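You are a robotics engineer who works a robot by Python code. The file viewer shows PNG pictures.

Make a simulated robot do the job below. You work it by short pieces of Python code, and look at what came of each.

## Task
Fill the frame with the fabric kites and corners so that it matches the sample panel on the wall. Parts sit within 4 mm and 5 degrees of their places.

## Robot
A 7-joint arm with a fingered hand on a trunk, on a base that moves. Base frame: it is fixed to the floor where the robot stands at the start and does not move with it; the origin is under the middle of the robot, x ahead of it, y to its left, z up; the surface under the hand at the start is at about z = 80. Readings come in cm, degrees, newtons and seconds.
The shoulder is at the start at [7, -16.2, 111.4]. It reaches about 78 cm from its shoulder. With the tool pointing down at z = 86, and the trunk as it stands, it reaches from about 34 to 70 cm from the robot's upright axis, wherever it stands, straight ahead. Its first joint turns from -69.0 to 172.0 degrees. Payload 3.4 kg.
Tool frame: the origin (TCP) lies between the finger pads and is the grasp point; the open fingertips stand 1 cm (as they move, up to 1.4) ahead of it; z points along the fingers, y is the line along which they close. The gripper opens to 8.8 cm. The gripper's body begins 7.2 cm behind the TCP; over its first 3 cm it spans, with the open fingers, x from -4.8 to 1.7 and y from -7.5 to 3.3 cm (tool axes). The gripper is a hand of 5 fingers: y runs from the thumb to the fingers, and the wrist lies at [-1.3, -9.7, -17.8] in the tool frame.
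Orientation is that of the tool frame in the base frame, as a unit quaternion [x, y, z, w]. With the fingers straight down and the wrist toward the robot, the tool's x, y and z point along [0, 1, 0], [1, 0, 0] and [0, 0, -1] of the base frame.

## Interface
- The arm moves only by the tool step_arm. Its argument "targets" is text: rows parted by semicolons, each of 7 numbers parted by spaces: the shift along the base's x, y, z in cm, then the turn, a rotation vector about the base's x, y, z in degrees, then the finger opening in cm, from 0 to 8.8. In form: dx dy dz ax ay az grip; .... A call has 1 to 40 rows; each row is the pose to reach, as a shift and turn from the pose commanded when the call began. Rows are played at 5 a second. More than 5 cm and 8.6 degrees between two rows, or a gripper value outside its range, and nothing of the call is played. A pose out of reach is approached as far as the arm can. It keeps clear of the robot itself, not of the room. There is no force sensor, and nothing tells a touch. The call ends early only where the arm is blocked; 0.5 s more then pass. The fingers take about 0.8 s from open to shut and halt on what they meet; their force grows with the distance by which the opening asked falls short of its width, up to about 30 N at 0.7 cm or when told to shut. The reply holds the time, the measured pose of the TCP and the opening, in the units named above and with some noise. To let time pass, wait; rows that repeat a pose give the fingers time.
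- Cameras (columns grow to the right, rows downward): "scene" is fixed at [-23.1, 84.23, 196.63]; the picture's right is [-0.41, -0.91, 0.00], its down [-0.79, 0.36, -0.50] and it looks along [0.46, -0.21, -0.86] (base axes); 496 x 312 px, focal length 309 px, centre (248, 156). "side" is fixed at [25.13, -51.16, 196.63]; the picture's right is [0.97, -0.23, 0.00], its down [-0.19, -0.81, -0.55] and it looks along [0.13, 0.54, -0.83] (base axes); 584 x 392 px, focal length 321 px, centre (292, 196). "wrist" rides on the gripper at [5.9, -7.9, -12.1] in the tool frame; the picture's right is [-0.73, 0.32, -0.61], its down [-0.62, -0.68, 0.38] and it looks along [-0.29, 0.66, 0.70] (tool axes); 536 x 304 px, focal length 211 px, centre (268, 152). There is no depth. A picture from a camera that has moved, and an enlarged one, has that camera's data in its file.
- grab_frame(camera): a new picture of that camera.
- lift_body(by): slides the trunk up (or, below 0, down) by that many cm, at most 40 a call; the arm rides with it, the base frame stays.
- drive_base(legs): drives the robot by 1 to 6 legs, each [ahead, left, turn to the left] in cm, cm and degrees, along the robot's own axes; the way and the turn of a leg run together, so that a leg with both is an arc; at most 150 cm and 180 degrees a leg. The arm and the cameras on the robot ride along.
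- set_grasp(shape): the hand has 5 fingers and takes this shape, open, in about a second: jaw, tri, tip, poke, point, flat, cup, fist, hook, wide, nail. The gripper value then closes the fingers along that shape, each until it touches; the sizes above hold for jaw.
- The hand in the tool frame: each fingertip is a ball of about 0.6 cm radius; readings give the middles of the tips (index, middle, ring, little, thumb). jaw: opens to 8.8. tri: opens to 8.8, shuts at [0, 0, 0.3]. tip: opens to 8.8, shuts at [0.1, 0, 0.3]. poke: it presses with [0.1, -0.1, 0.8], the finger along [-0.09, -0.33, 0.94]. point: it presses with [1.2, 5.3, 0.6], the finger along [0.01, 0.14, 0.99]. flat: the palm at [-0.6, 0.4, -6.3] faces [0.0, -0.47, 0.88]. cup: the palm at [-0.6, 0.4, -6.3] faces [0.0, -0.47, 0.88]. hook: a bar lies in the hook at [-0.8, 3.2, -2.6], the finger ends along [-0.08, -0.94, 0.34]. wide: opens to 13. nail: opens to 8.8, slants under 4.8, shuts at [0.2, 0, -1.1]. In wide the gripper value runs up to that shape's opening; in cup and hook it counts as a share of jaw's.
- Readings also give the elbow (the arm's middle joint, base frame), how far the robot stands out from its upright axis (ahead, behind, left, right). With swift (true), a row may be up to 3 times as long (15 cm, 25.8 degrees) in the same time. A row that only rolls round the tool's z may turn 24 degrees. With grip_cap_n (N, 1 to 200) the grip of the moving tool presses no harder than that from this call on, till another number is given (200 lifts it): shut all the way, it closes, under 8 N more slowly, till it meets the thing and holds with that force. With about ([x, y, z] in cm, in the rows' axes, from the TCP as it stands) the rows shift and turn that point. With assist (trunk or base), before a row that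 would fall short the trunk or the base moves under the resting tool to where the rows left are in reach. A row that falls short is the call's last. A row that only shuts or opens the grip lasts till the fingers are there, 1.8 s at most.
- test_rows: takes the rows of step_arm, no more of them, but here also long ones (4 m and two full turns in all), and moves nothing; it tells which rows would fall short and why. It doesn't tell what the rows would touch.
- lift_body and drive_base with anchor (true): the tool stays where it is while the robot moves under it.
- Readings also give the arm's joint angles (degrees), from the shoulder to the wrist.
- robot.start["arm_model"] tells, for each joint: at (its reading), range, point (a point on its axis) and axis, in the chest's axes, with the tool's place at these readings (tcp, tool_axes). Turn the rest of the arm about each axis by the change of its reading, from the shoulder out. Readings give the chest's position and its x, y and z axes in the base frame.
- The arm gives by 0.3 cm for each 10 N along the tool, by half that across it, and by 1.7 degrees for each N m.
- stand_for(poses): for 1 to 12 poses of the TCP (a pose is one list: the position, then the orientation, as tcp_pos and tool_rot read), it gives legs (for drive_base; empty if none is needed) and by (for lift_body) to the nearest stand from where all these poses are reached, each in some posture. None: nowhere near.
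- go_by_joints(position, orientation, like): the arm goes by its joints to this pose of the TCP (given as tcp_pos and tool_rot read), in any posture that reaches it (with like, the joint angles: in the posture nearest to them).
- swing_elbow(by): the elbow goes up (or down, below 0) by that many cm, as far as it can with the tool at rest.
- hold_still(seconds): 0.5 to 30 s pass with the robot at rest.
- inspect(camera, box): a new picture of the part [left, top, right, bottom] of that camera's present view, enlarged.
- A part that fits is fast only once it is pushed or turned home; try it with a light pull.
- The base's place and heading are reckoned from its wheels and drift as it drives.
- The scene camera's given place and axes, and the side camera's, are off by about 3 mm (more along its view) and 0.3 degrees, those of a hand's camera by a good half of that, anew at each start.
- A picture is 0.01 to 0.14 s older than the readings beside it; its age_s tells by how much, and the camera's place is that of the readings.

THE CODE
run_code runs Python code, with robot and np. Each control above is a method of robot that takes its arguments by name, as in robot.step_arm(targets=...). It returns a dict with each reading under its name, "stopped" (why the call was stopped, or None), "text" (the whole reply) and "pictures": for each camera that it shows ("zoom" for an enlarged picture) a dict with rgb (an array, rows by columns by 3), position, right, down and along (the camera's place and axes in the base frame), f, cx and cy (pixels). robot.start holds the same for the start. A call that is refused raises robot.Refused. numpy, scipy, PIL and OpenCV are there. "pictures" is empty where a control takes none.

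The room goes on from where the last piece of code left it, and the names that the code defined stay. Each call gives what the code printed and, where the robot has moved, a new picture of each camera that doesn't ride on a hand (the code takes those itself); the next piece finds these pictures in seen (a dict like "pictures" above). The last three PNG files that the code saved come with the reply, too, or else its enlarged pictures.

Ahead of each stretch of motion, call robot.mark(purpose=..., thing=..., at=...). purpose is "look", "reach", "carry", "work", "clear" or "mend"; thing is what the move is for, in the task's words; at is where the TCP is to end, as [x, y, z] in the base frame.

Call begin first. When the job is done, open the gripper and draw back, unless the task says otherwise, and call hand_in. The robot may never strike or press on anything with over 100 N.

Request:
begin()

```text
The code runs in /workdir/runs/start0.
t: 0.0
tcp_pos: [58.35, -9.43, 102.32]
tool_rot: [0.707, 0.707, -0.001, 0.0]
grip_width: 8.77
shape: jaw
fingertips: [[0.46, 4.88, 0.28], [-0.93, 5.01, 0.3], [-2.25, 5.01, -0.07], [-3.59, 4.79, -1.6], [0.03, -5.05, 0.1]]
joint angles: [98.6, 35.2, -84.9, 95.1, -114.2, 80.8, -119.1]
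elbow: [33.55, -31.55, 115.47]
trunk travel left (down, up): [-60.0, 34.0]
robot x, y, heading: [-0.17, 0.23, -0.3]
stands out: [64.7, 26.1, 26.1, 38.3]
chest position: [0.14, -0.15, 111.45]
chest axes: [[1.0, 0.0, -0.001], [0.0, 1.0, 0.0014], [0.001, -0.0014, 1.0]]
at 0 s; pictures: scene, side
```

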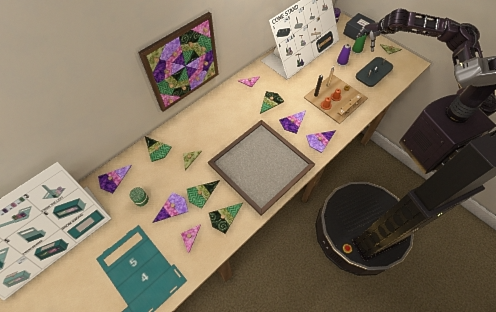

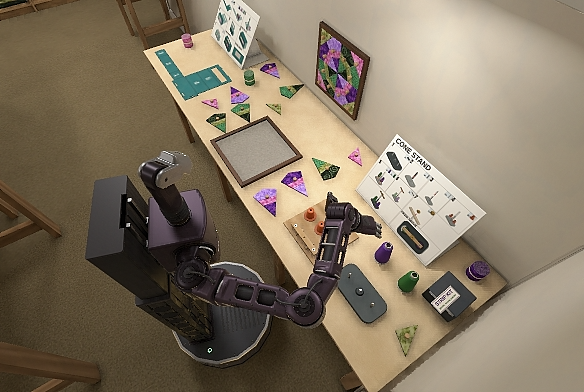

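```python
from PIL import Image
import os
print(robot.start.keys())
print(robot.start['arm_model'])
for k,v in robot.start['pictures'].items():
    print(k,{a:b for a,b in v.items() if a!='rgb'})
def sv(p,name,scale=1):
    im=Image.fromarray(np.asarray(p['rgb']).astype(np.uint8))
    if scale!=1: im=im.resize((int(im.width*scale),int(im.height*scale)),Image.LANCZOS)
    im.save(name)
r=robot.inspect(camera='scene',box=[130,5,230,115])
print(r['text']); 
z=r['pictures']['zoom']; print({a:b for a,b in z.items() if a!='rgb'}, z['rgb'].shape)
sv(z,'a.png')
r=robot.inspect(camera='side',box=[300,15,385,125])
z=r['pictures']['zoom']; print({a:b for a,b in z.items() if a!='rgb'}, z['rgb'].shape)
sv(z,'b.png')
r=robot.grab_frame(camera='wrist')
z=r['pictures']['wrist']; print({a:b for a,b in z.items() if a!='rgb'}, z['rgb'].shape)
sv(z,'c.png',2)
```

```text
dict_keys(['stopped', 'text', 't', 'tcp_pos', 'tool_rot', 'grip_width', 'shape', 'fingertips', 'joint angles', 'elbow', 'trunk travel left (down, up)', 'robot x, y, heading', 'stands out', 'chest position', 'chest axes', 'pictures', 'arm_model'])
{'at': [98.55, 35.16, -84.91, 95.12, -114.24, 80.82, -119.14], 'range': [[-66.0, 170.0], [-23.0, 147.0], [-147.0, 147.0], [2.0, 144.0], [-164.0, 164.0], [-81.0, 81.0], [-172.0, 172.0]], 'point': [[6.88, -9.36, 0.02], [6.88, -16.01, 0.03], [14.38, -21.35, 1.17], [33.44, -31.47, 4.33], [39.88, -25.69, 6.07], [48.39, -10.38, 8.92], [51.71, -10.39, 4.53]], 'axis': [[0.0, -1.0, 0.0014], [0.1497, -0.0014, -0.9887], [0.8083, -0.5757, 0.1232], [-0.1997, -0.0712, 0.9773], [0.4795, 0.8627, 0.1608], [-0.6972, 0.4858, -0.5272], [0.6026, -0.0013, -0.798]], 'slides': [False, False, False, False, False, False, False], 'tcp': [58.1, -9.15, -8.85], 'tool_axes': [[-0.0003, 1.0, -0.0018], [1.0, 0.0003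, 0.001], [0.001, -0.0018, -1.0]]}
scene {'position': array([-23.1 ,  84.23, 196.63]), 'right': array([-0.4122, -0.9111,  0.    ]), 'down': array([-0.7874,  0.3562, -0.5032]), 'along': array([ 0.4585, -0.2074, -0.8642]), 'f': 309.3, 'cx': 248.0, 'cy': 156.0, 'age_s': 0.023}
wrist {'position': array([ 50.35,  -3.39, 114.41]), 'right': array([ 0.3239, -0.7262,  0.6065]), 'down': array([-0.6815, -0.6237, -0.3828]), 'along': array([ 0.6562, -0.2894, -0.6968]), 'f': 210.9, 'cx': 268.0, 'cy': 152.0, 'age_s': 0.042}
side {'position': array([ 25.13, -51.16, 196.63]), 'right': array([ 0.9731, -0.2302,  0.    ]), 'down': array([-0.1916, -0.8097, -0.5547]), 'along': array([ 0.1277,  0.5398, -0.832 ]), 'f': 321.3, 'cx': 292.0, 'cy': 196.0, 'age_s': 0.03}
2.84 times; it has an f, cx and cy of its own
{'position': array([-23.1 ,  84.23, 196.63]), 'right': array([-0.4122, -0.9111,  0.    ]), 'down': array([-0.7874,  0.3562, -0.5032]), 'along': array([ 0.4585, -0.2074, -0.8642]), 'f': 877.4, 'cx': 440.9, 'cy': 428.3, 'age_s': 0.023} (312, 496, 3)
{'position': array([ 25.13, -51.16, 196.63]), 'right': array([ 0.9731, -0.2302,  0.    ]), 'down': array([-0.1916, -0.8097, -0.5547]), 'along': array([ 0.1277,  0.5398, -0.832 ]), 'f': 1145.1, 'cx': 112.0, 'cy': 645.0, 'age_s': 0.03} (392, 584, 3)
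{'position': array([ 50.35,  -3.39, 114.41]), 'right': array([ 0.3239, -0.7262,  0.6065]), 'down': array([-0.6815, -0.6237, -0.3828]), 'along': array([ 0.6562, -0.2894, -0.6968]), 'f': 210.9, 'cx': 268.0, 'cy': 152.0, 'age_s': 0.042} (304, 536, 3)
at 0 s; pictures: a.png, b.png, c.png
```

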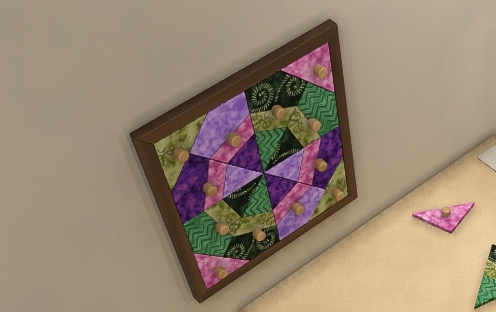

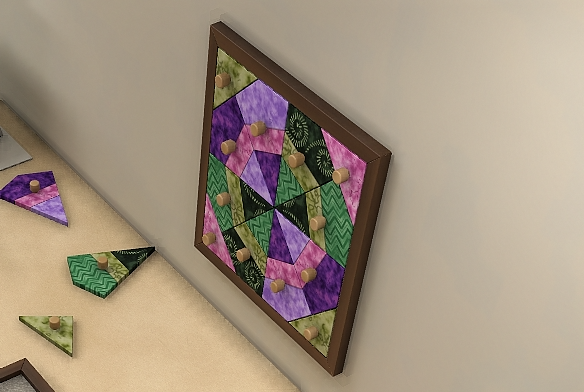

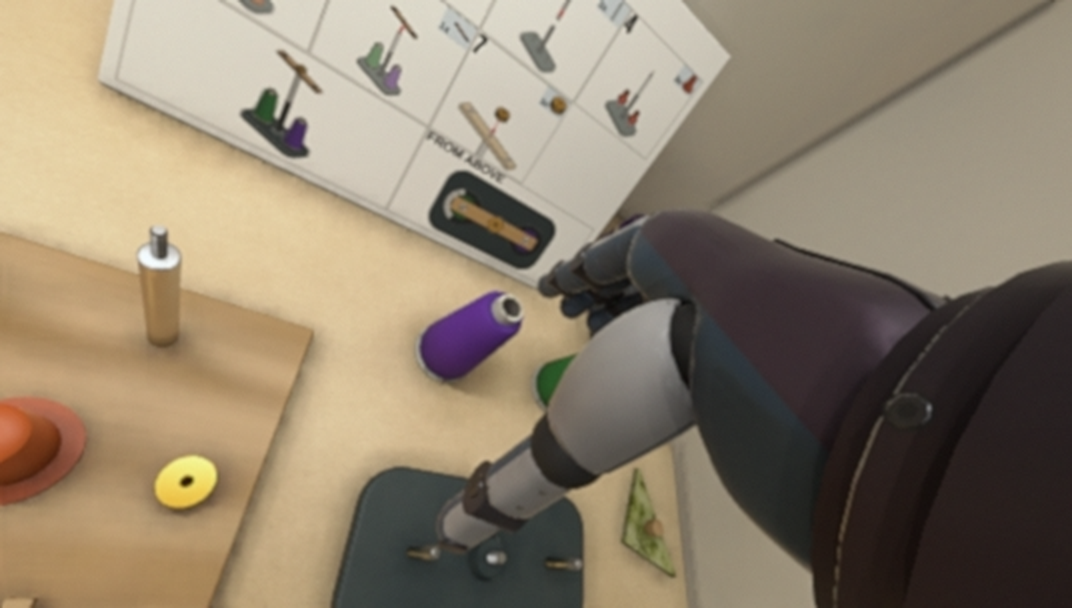

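```python
import cv2
def proj(cam,P):
    P=np.asarray(P,float); d=P-cam['position']
    z=d@cam['along']
    return np.stack([cam['cx']+cam['f']*(d@cam['right'])/z, cam['cy']+cam['f']*(d@cam['down'])/z],-1)
def ray(cam,uv):
    uv=np.asarray(uv,float)
    d=cam['along']+((uv[...,0:1]-cam['cx'])/cam['f'])*cam['right']+((uv[...,1:2]-cam['cy'])/cam['f'])*cam['down']
    return d/np.linalg.norm(d,axis=-1,keepdims=True)
def onz(cam,uv,z):
    d=ray(cam,uv); t=(z-cam['position'][2])/d[...,2:3]
    return cam['position']+t*d
def tri(obs):
    A=np.zeros((3,3));b=np.zeros(3)
    for cam,uv in obs:
        d=ray(cam,uv);M=np.eye(3)-np.outer(d,d);A+=M;b+=M@cam['position']
    P=np.linalg.solve(A,b)
    return P,[float(np.linalg.norm(np.cross(P-c['position'],ray(c,uv)))) for c,uv in obs]
SZ={'scene':(496,312),'side':(584,392),'wrist':(536,304)}
def mosaic(name,box=None,S=6):
    W,H=SZ[name]
    if box is None: box=[0,0,W,H]
    base=robot.grab_frame(camera=name)['pictures'][name]
    l,t,r,b=box
    out=np.zeros(((b-t)*S,(r-l)*S,3),np.float32);wt=np.zeros(out.shape[:2],np.float32)
    cam=dict(base);cam['f']=base['f']*S;cam['cx']=(base['cx']-l)*S;cam['cy']=(base['cy']-t)*S
    tw,th=W/S,H/S
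    nx=int(np.ceil((r-l)/(tw-3)));ny=int(np.ceil((b-t)/(th-3)))
    for x in np.linspace(l,max(l,r-tw),nx):
        for y in np.linspace(t,max(t,b-th),ny):
            z=robot.inspect(camera=name,box=[float(x),float(y),float(min(W,x+tw)),float(min(H,y+th))])['pictures']['zoom']
            k=cam['f']/z['f']
            # continuous coords with pixel centres at +0.5
            M=np.array([[k,0,cam['cx']-k*z['cx']+0.5*k-0.5],[0,k,cam['cy']-k*z['cy']+0.5*k-0.5]])
            h,w=z['rgb'].shape[:2]
            ww=np.minimum.outer(np.minimum(np.arange(h)+1,h-np.arange(h)),np.minimum(np.arange(w)+1,w-np.arange(w))).clip(0,10).astype(np.float32)
            a=cv2.warpAffine(z['rgb'].astype(np.float32),M,out.shape[1::-1],borderMode=cv2.BORDER_REPLICATE)
            m=cv2.warpAffine(ww,M,out.shape[1::-1])
            out+=a*m[...,None];wt+=m
    cam['rgb']=(out/np.maximum(wt,1e-6)[...,None]).clip(0,255).astype(np.uint8)
    return cam
import time
t0=time.time()
MS=mosaic('scene');print(time.time()-t0)
MD=mosaic('side',[130,0,530,392]);print(time.time()-t0)
Image.fromarray(MS['rgb']).save('ms.png');Image.fromarray(MD['rgb']).save('md.png')
```

```text
106.37596416473389
218.08057594299316
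at 0 s; pictures: none, as the robot has not moved
```

View /workdir/runs/start0/ms.png

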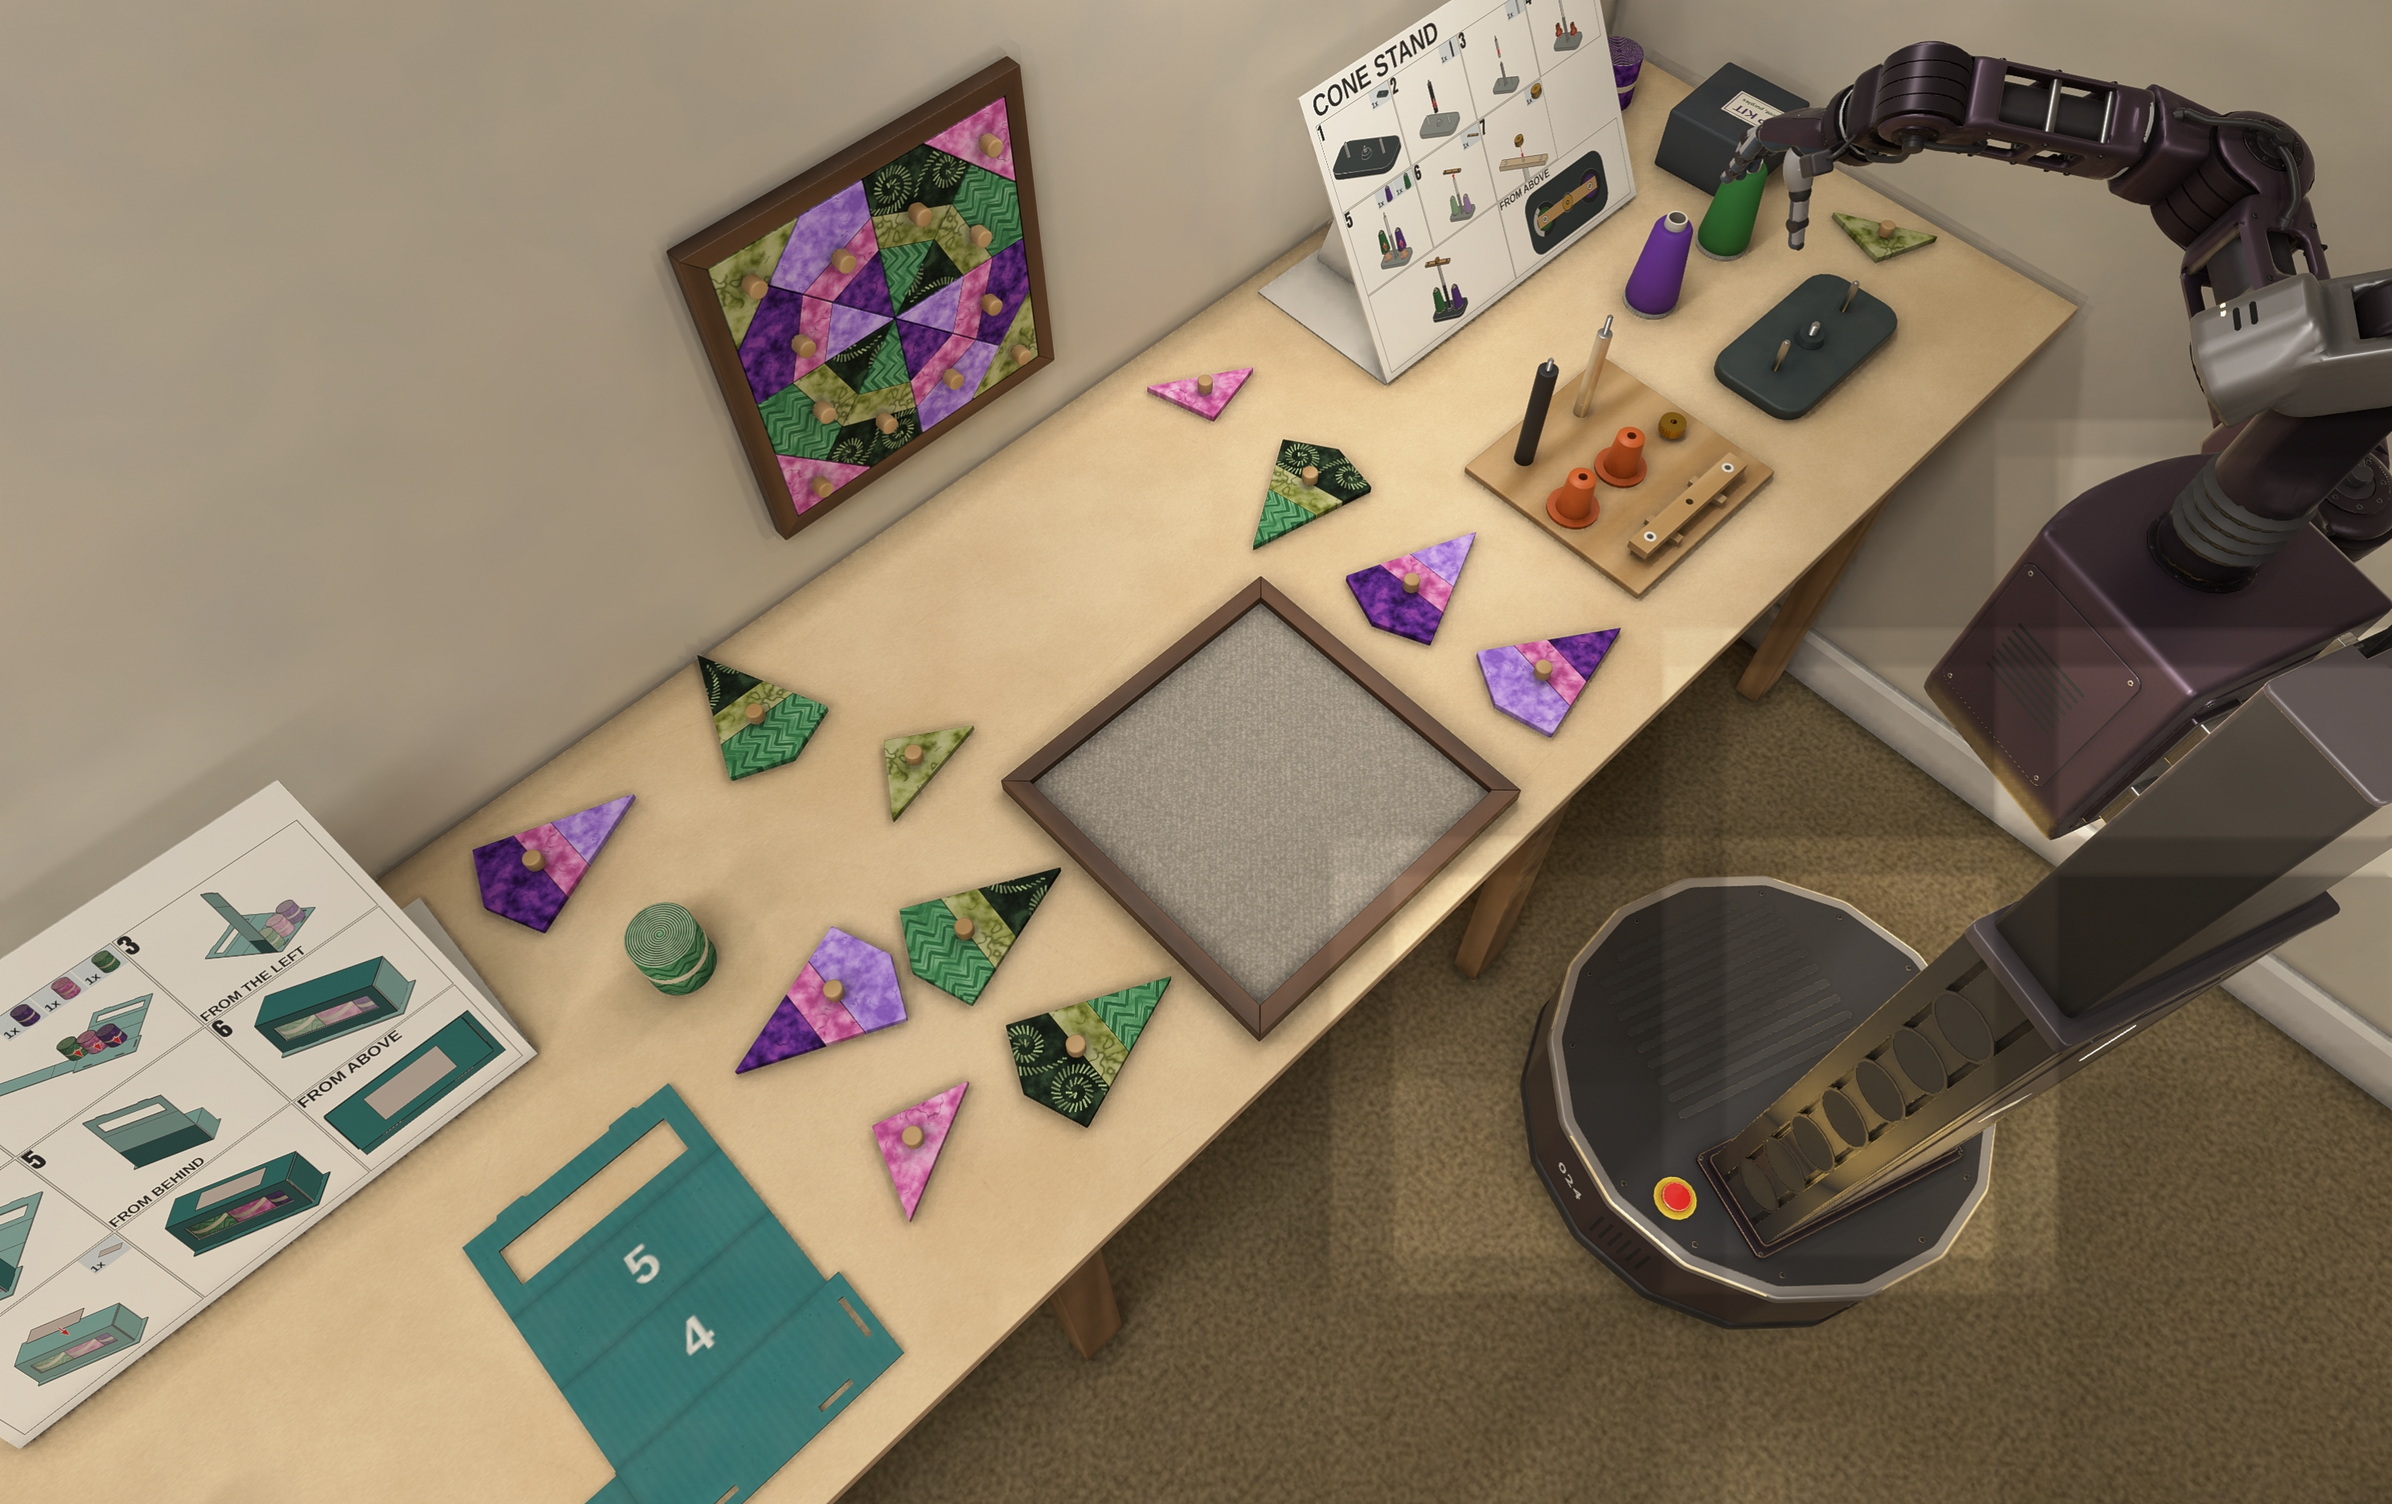

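View /workdir/runs/start0/md.png

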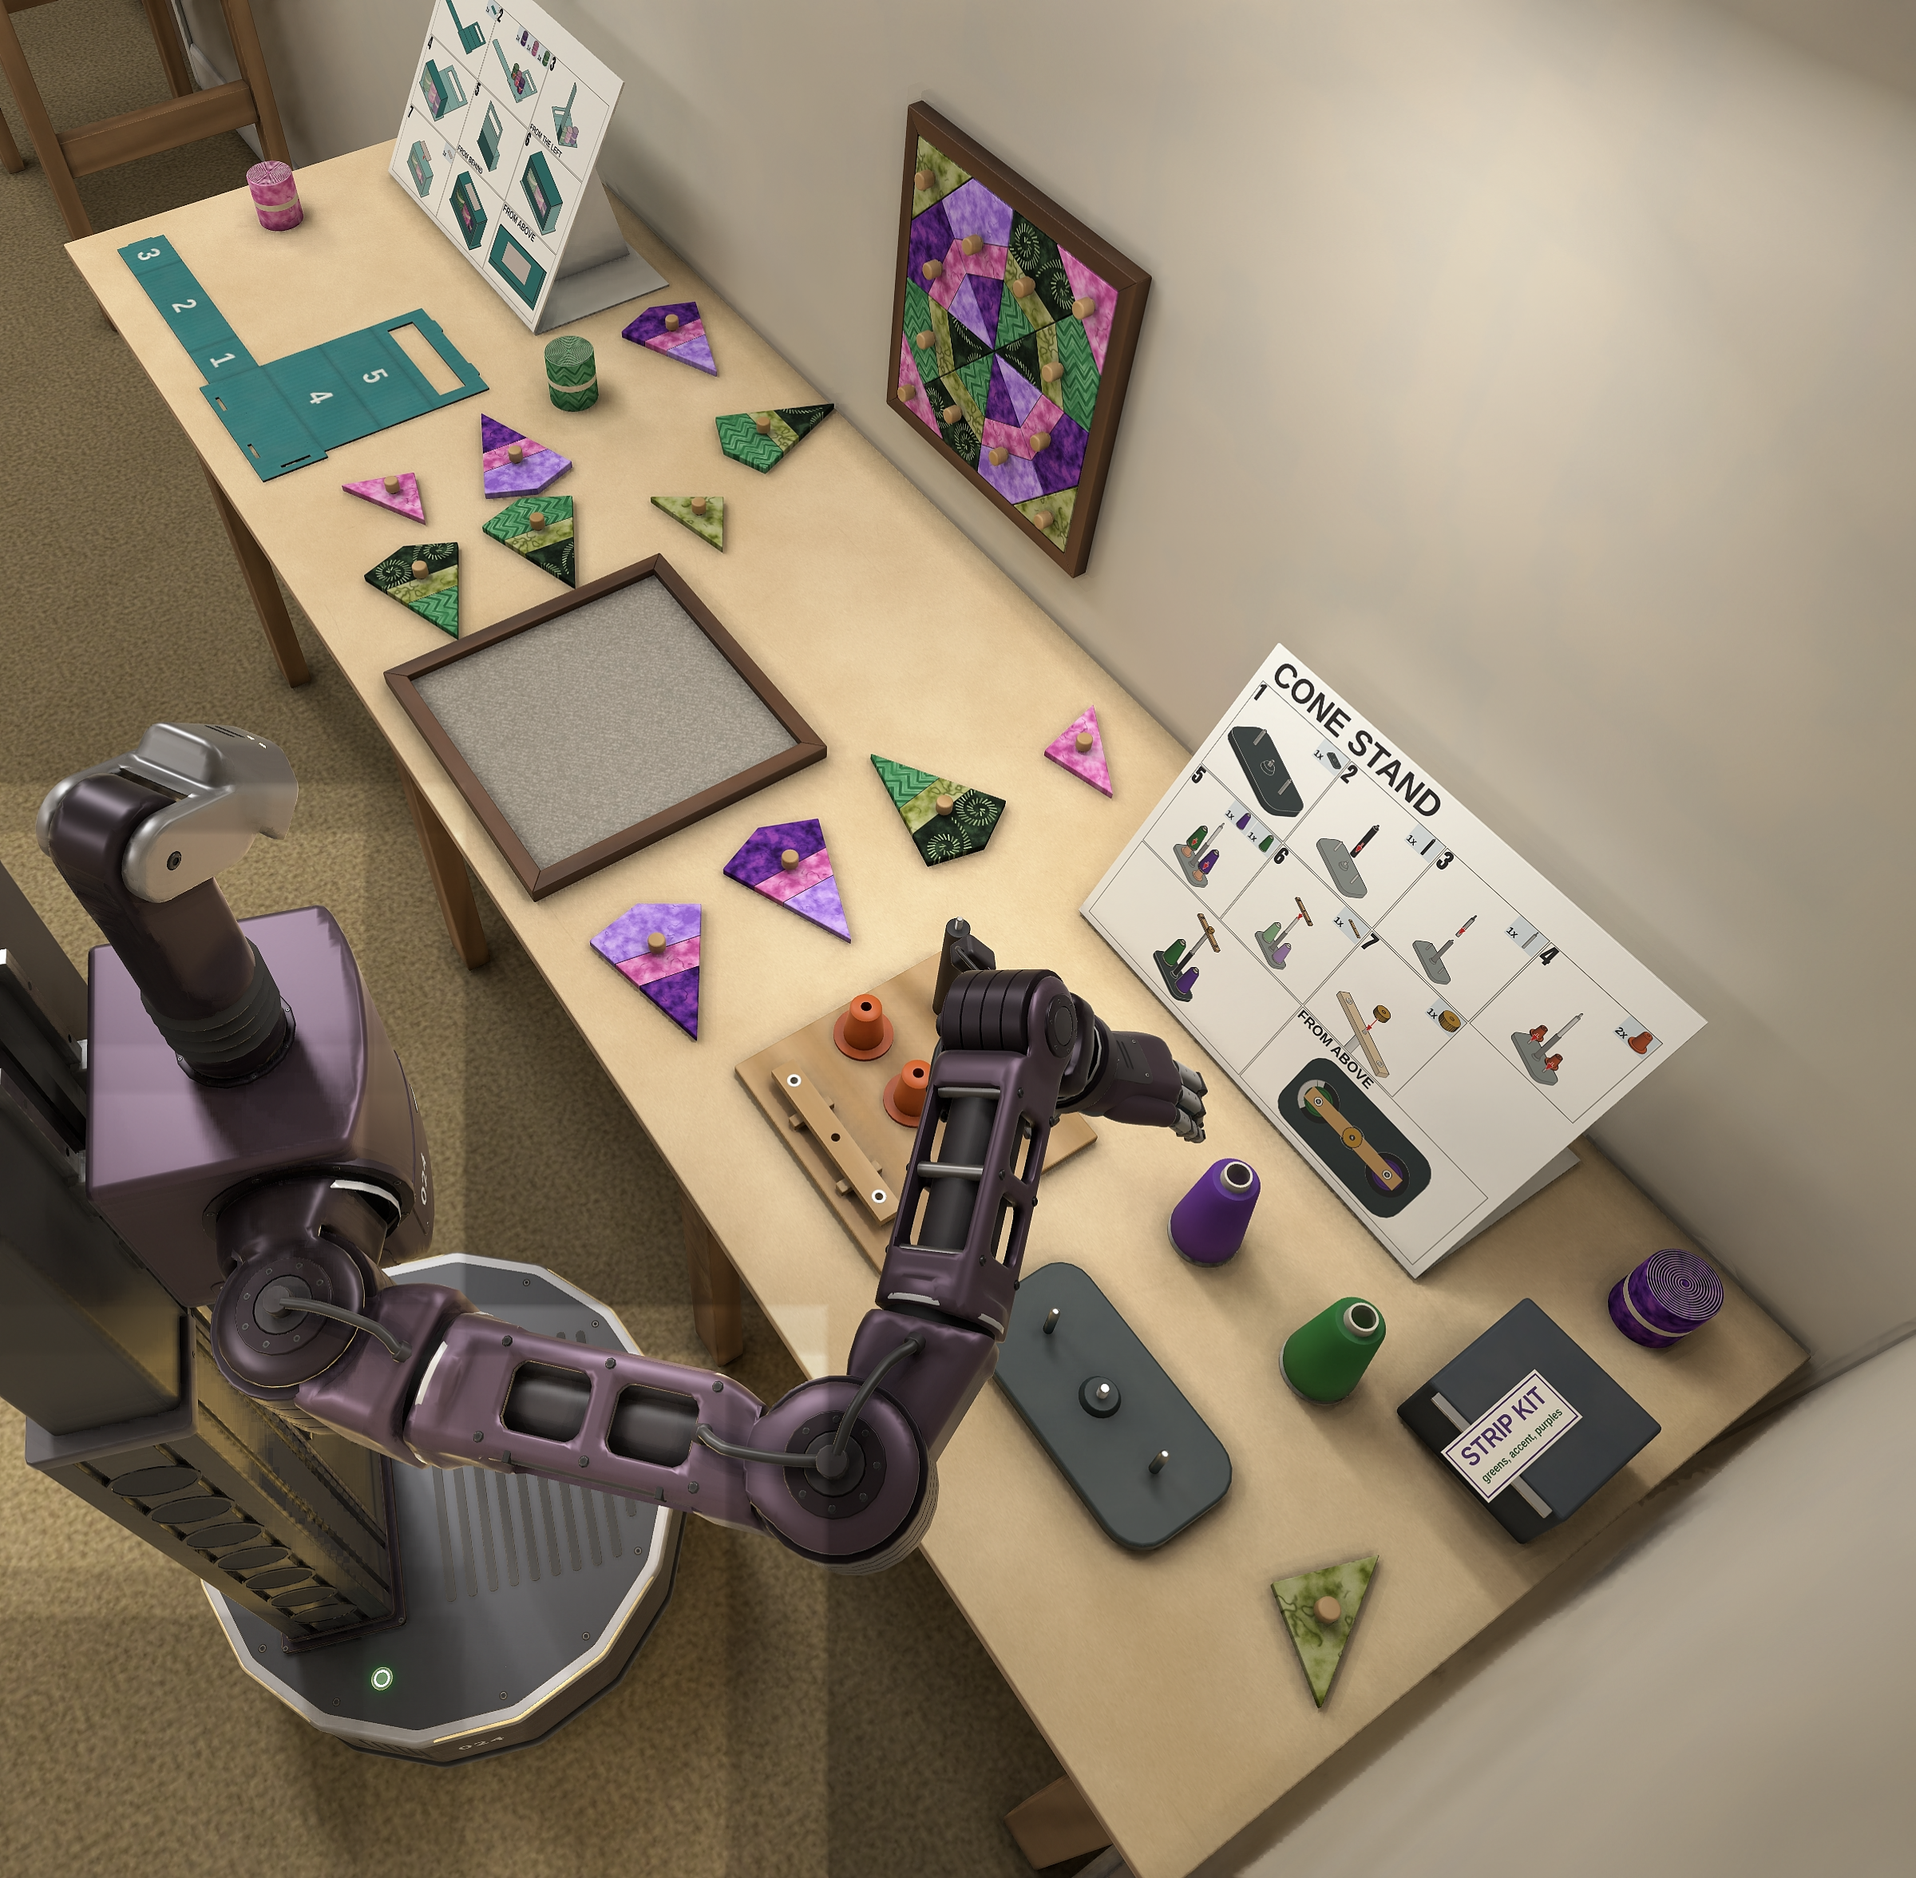

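```python
ks=2976/2408; kd=2400/1943
def T(a,b): return tri([(MS,np.array(a)*ks),(MD,np.array(b)*kd)])
pairs={'f_far_right':((1269,581),(838,755)),'f_near_right':((1530,796),(543,905)),'f_near_left':((1268,1040),(390,684)),'f_far_left':((1009,788),(669,562)),
'pTL':((712,270),(931,138)),'pTR':((1012,96),(1134,295)),'pBR':((1045,360),(1079,560)),'pBL':((803,520),(911,407)),'pC':((901,320),(1008,357)),
'knob_g':((1900,229),(1347,1630)),'k2':((1554,672),(666,953)),'k3':((537,865),(681,325)),'k4':((918,1144),(397,488))}
for k,(a,b) in pairs.items():
    P,e=T(a,b);print(k,P.round(2),np.round(e,2))
def rect(cam,O,U,V,w,h,s):
    uu,vv=np.meshgrid((np.arange(int(w*s))+.5)/s,(np.arange(int(h*s))+.5)/s)
    P=np.asarray(O,float)+uu[...,None]*np.asarray(U,float)+vv[...,None]*np.asarray(V,float)
    uv=proj(cam,P)-0.5
    return cv2.remap(np.asarray(cam['rgb']).astype(np.uint8),uv[...,0].astype(np.float32),uv[...,1].astype(np.float32),cv2.INTER_CUBIC)
ims=[]
for cam,k,idx in((MS,ks,0),(MD,kd,1)):
    src=np.float32([np.array(pairs[n][idx])*k for n in('pTL','pTR','pBR','pBL')])
    H=cv2.getPerspectiveTransform(src,np.float32([[60,60],[760,60],[760,760],[60,760]]))
    ims.append(cv2.warpPerspective(cam['rgb'],H,(820,820),flags=cv2.INTER_CUBIC))
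Image.fromarray(np.hstack(ims)).save('a.png')
a=rect(MS,[95,115,80.8],[0,-1,0],[-1,0,0],165,70,11)
b=rect(MD,[95,115,80.8],[0,-1,0],[-1,0,0],165,70,11)
Image.fromarray(np.vstack([a,b])).save('b.png')
```

```text
f_far_right [52.41 43.46 82.87] [0.16 0.16]
f_near_right [22.4  32.76 82.55] [0.14 0.14]
f_near_left [11.69 62.93 82.65] [0. 0.]
f_far_left [41.76 73.61 82.61] [0.17 0.17]
pTL [ 69.87  81.57 120.  ] [0.09 0.09]
pTR [ 79.28  54.72 120.12] [0.13 0.13]
pBR [79.18 54.78 91.65] [0.19 0.19]
pBL [69.97 81.5  91.32] [0.04 0.04]
pC [ 74.58  68.13 105.83] [0.09 0.09]
knob_g [ 66.58 -40.06  83.52] [0.05 0.05]
k2 [32.16 24.61 83.38] [0.07 0.07]
k3 [ 50.72 112.34  83.4 ] [0.2 0.2]
k4 [15.09 90.86 83.5 ] [0.14 0.14]
at 0 s; pictures: a.png, b.png
```

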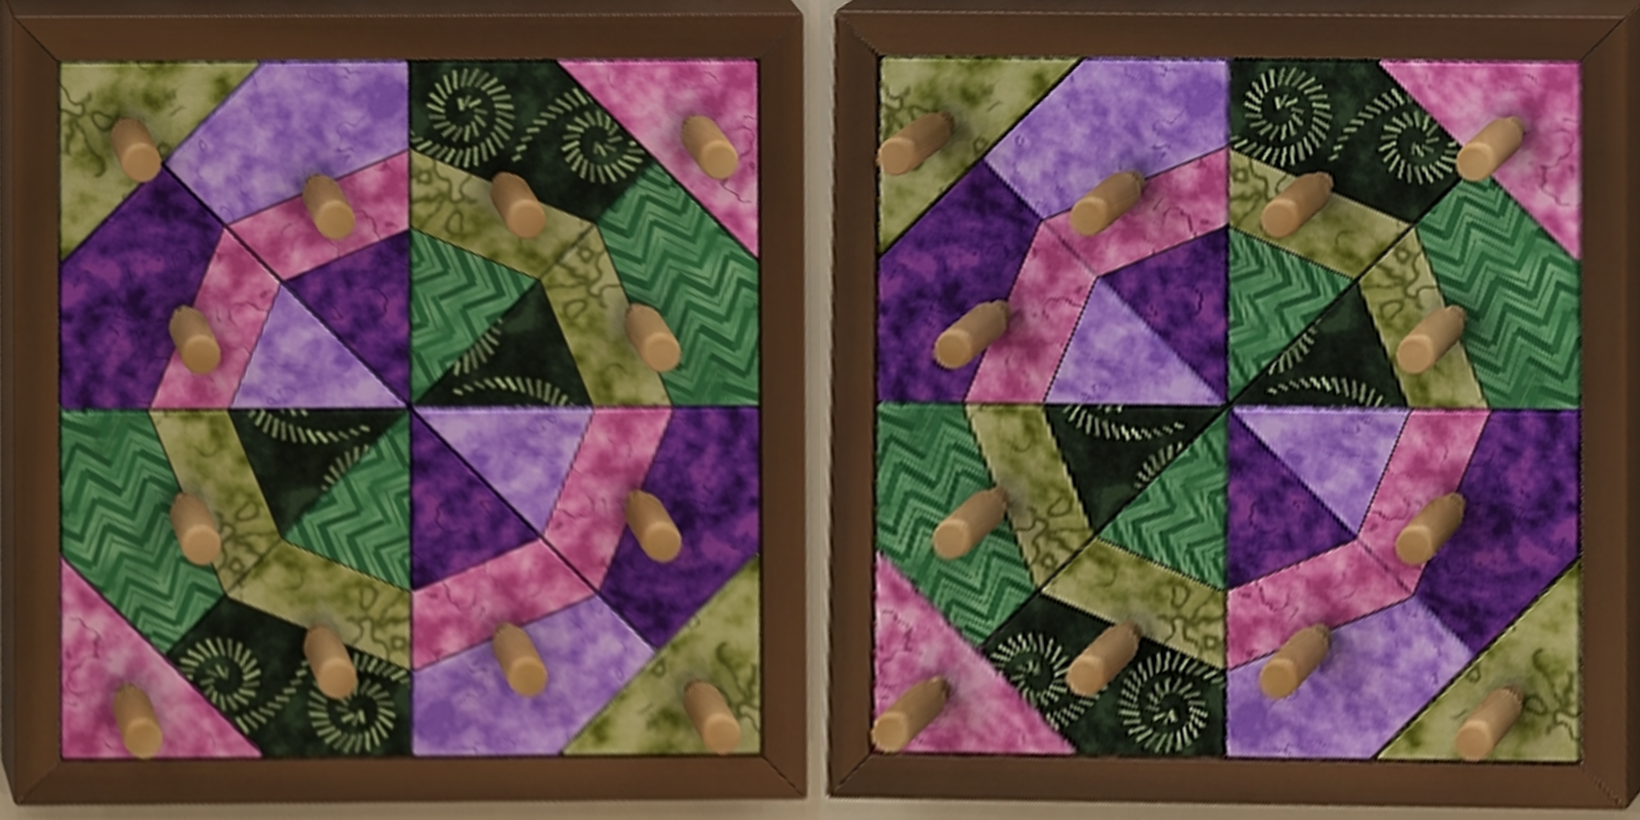

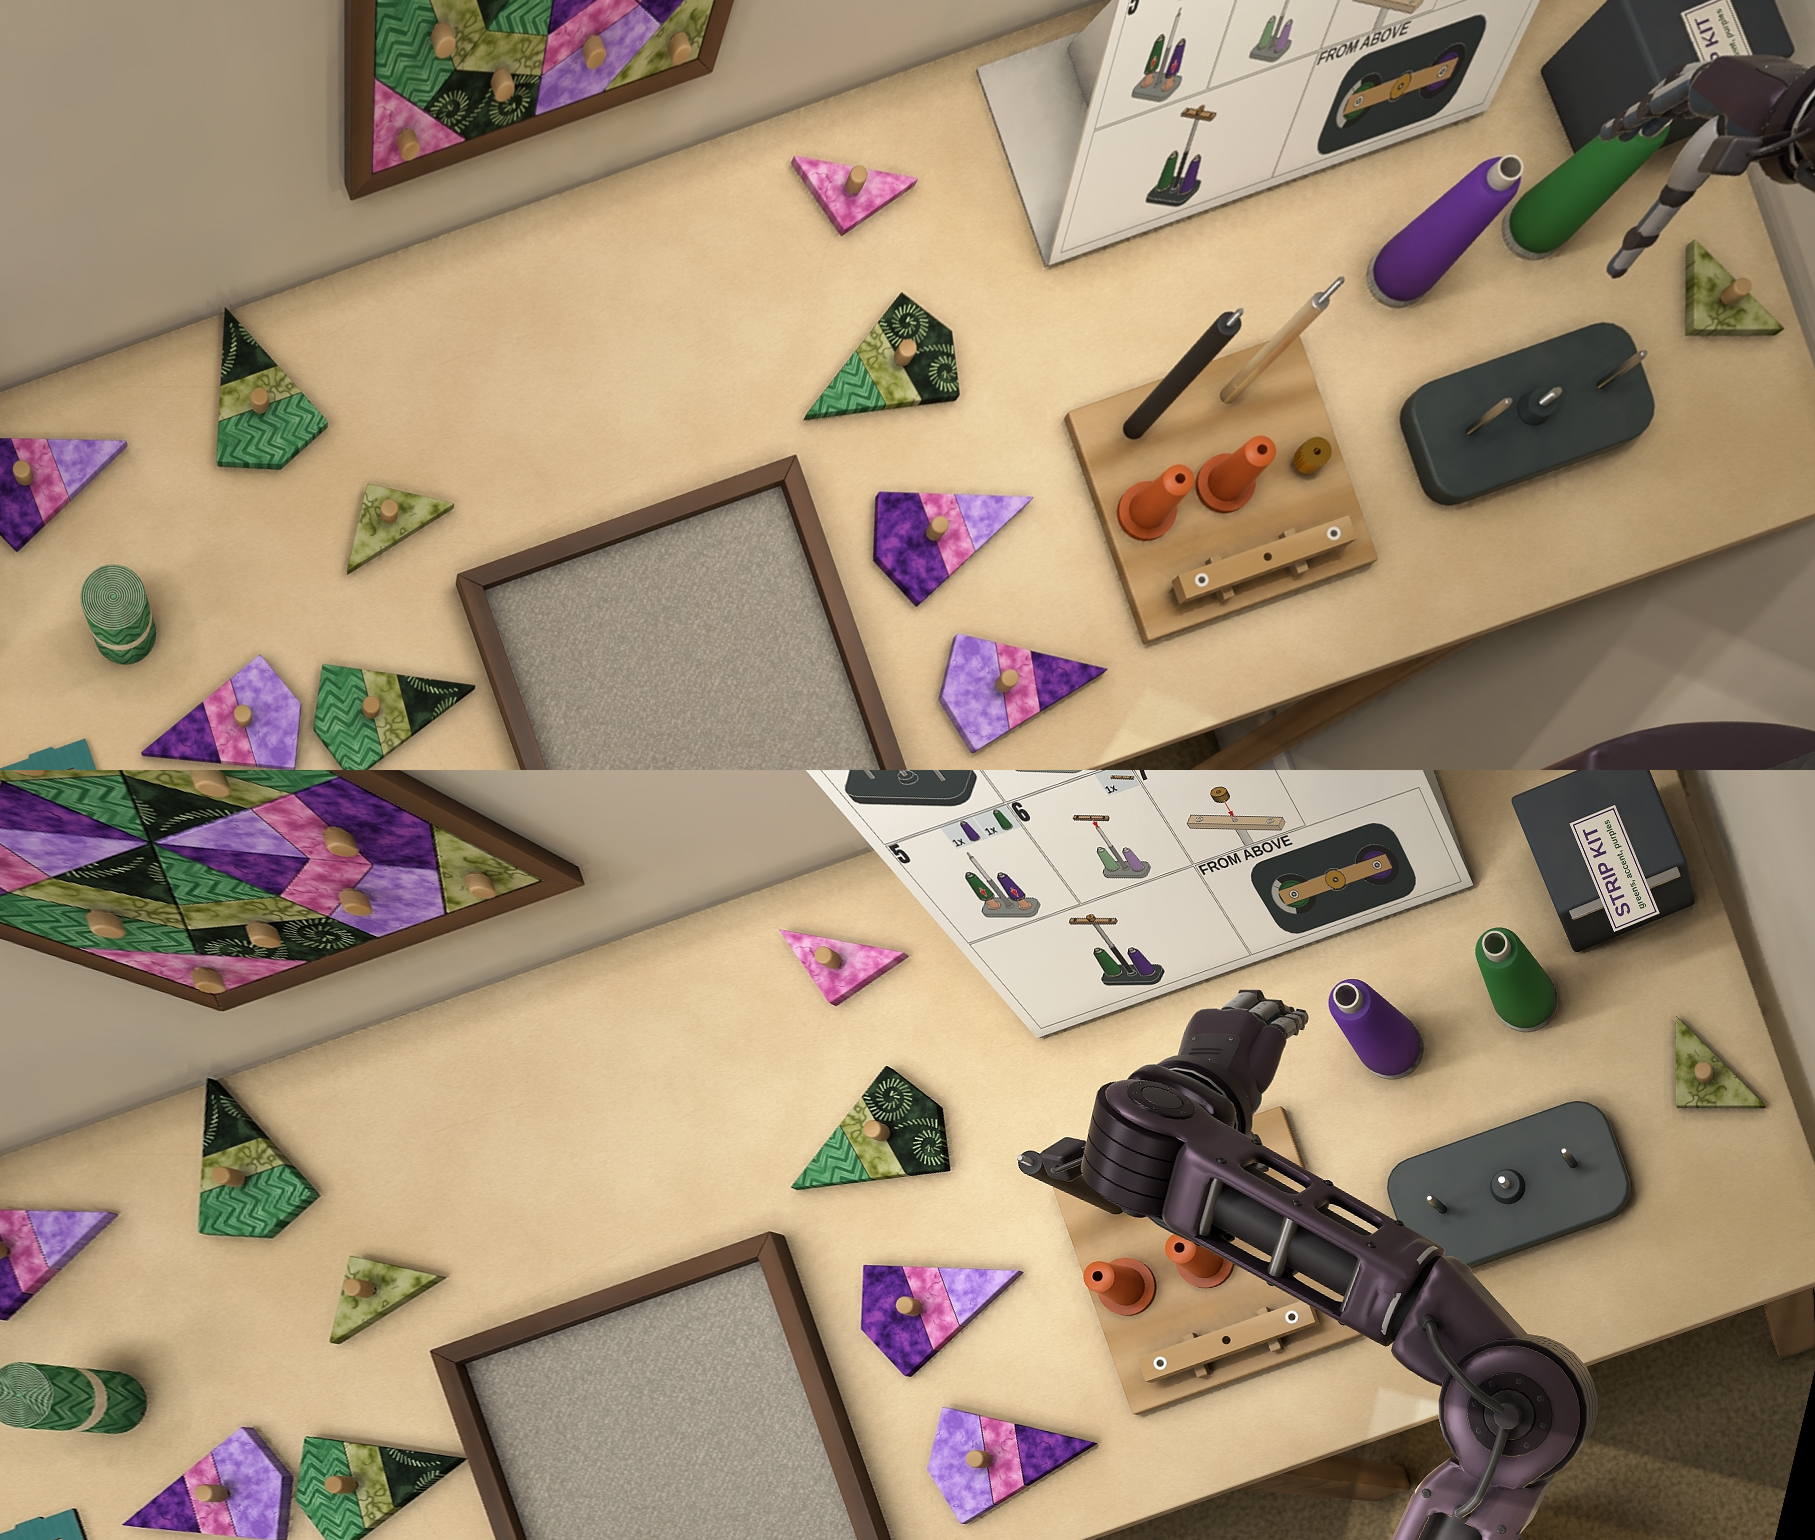

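```python
def crop(cam,P,half=110,s=3):
    uv=proj(cam,P);x,y=int(uv[0]),int(uv[1])
    im=Image.fromarray(np.asarray(cam['rgb']).astype(np.uint8)).crop((x-half,y-half,x+half,y+half)).resize((2*half*s,2*half*s),Image.BICUBIC)
    return np.array(im)
Image.fromarray(np.vstack([np.hstack([crop(c,P) for P in ([32.5,22.5,82],[66.6,-40,82],[22.4+3,32.8+3,82])]) for c in (MS,MD)])).save('a.png')
```

```text
at 0 s; pictures: a.png
```

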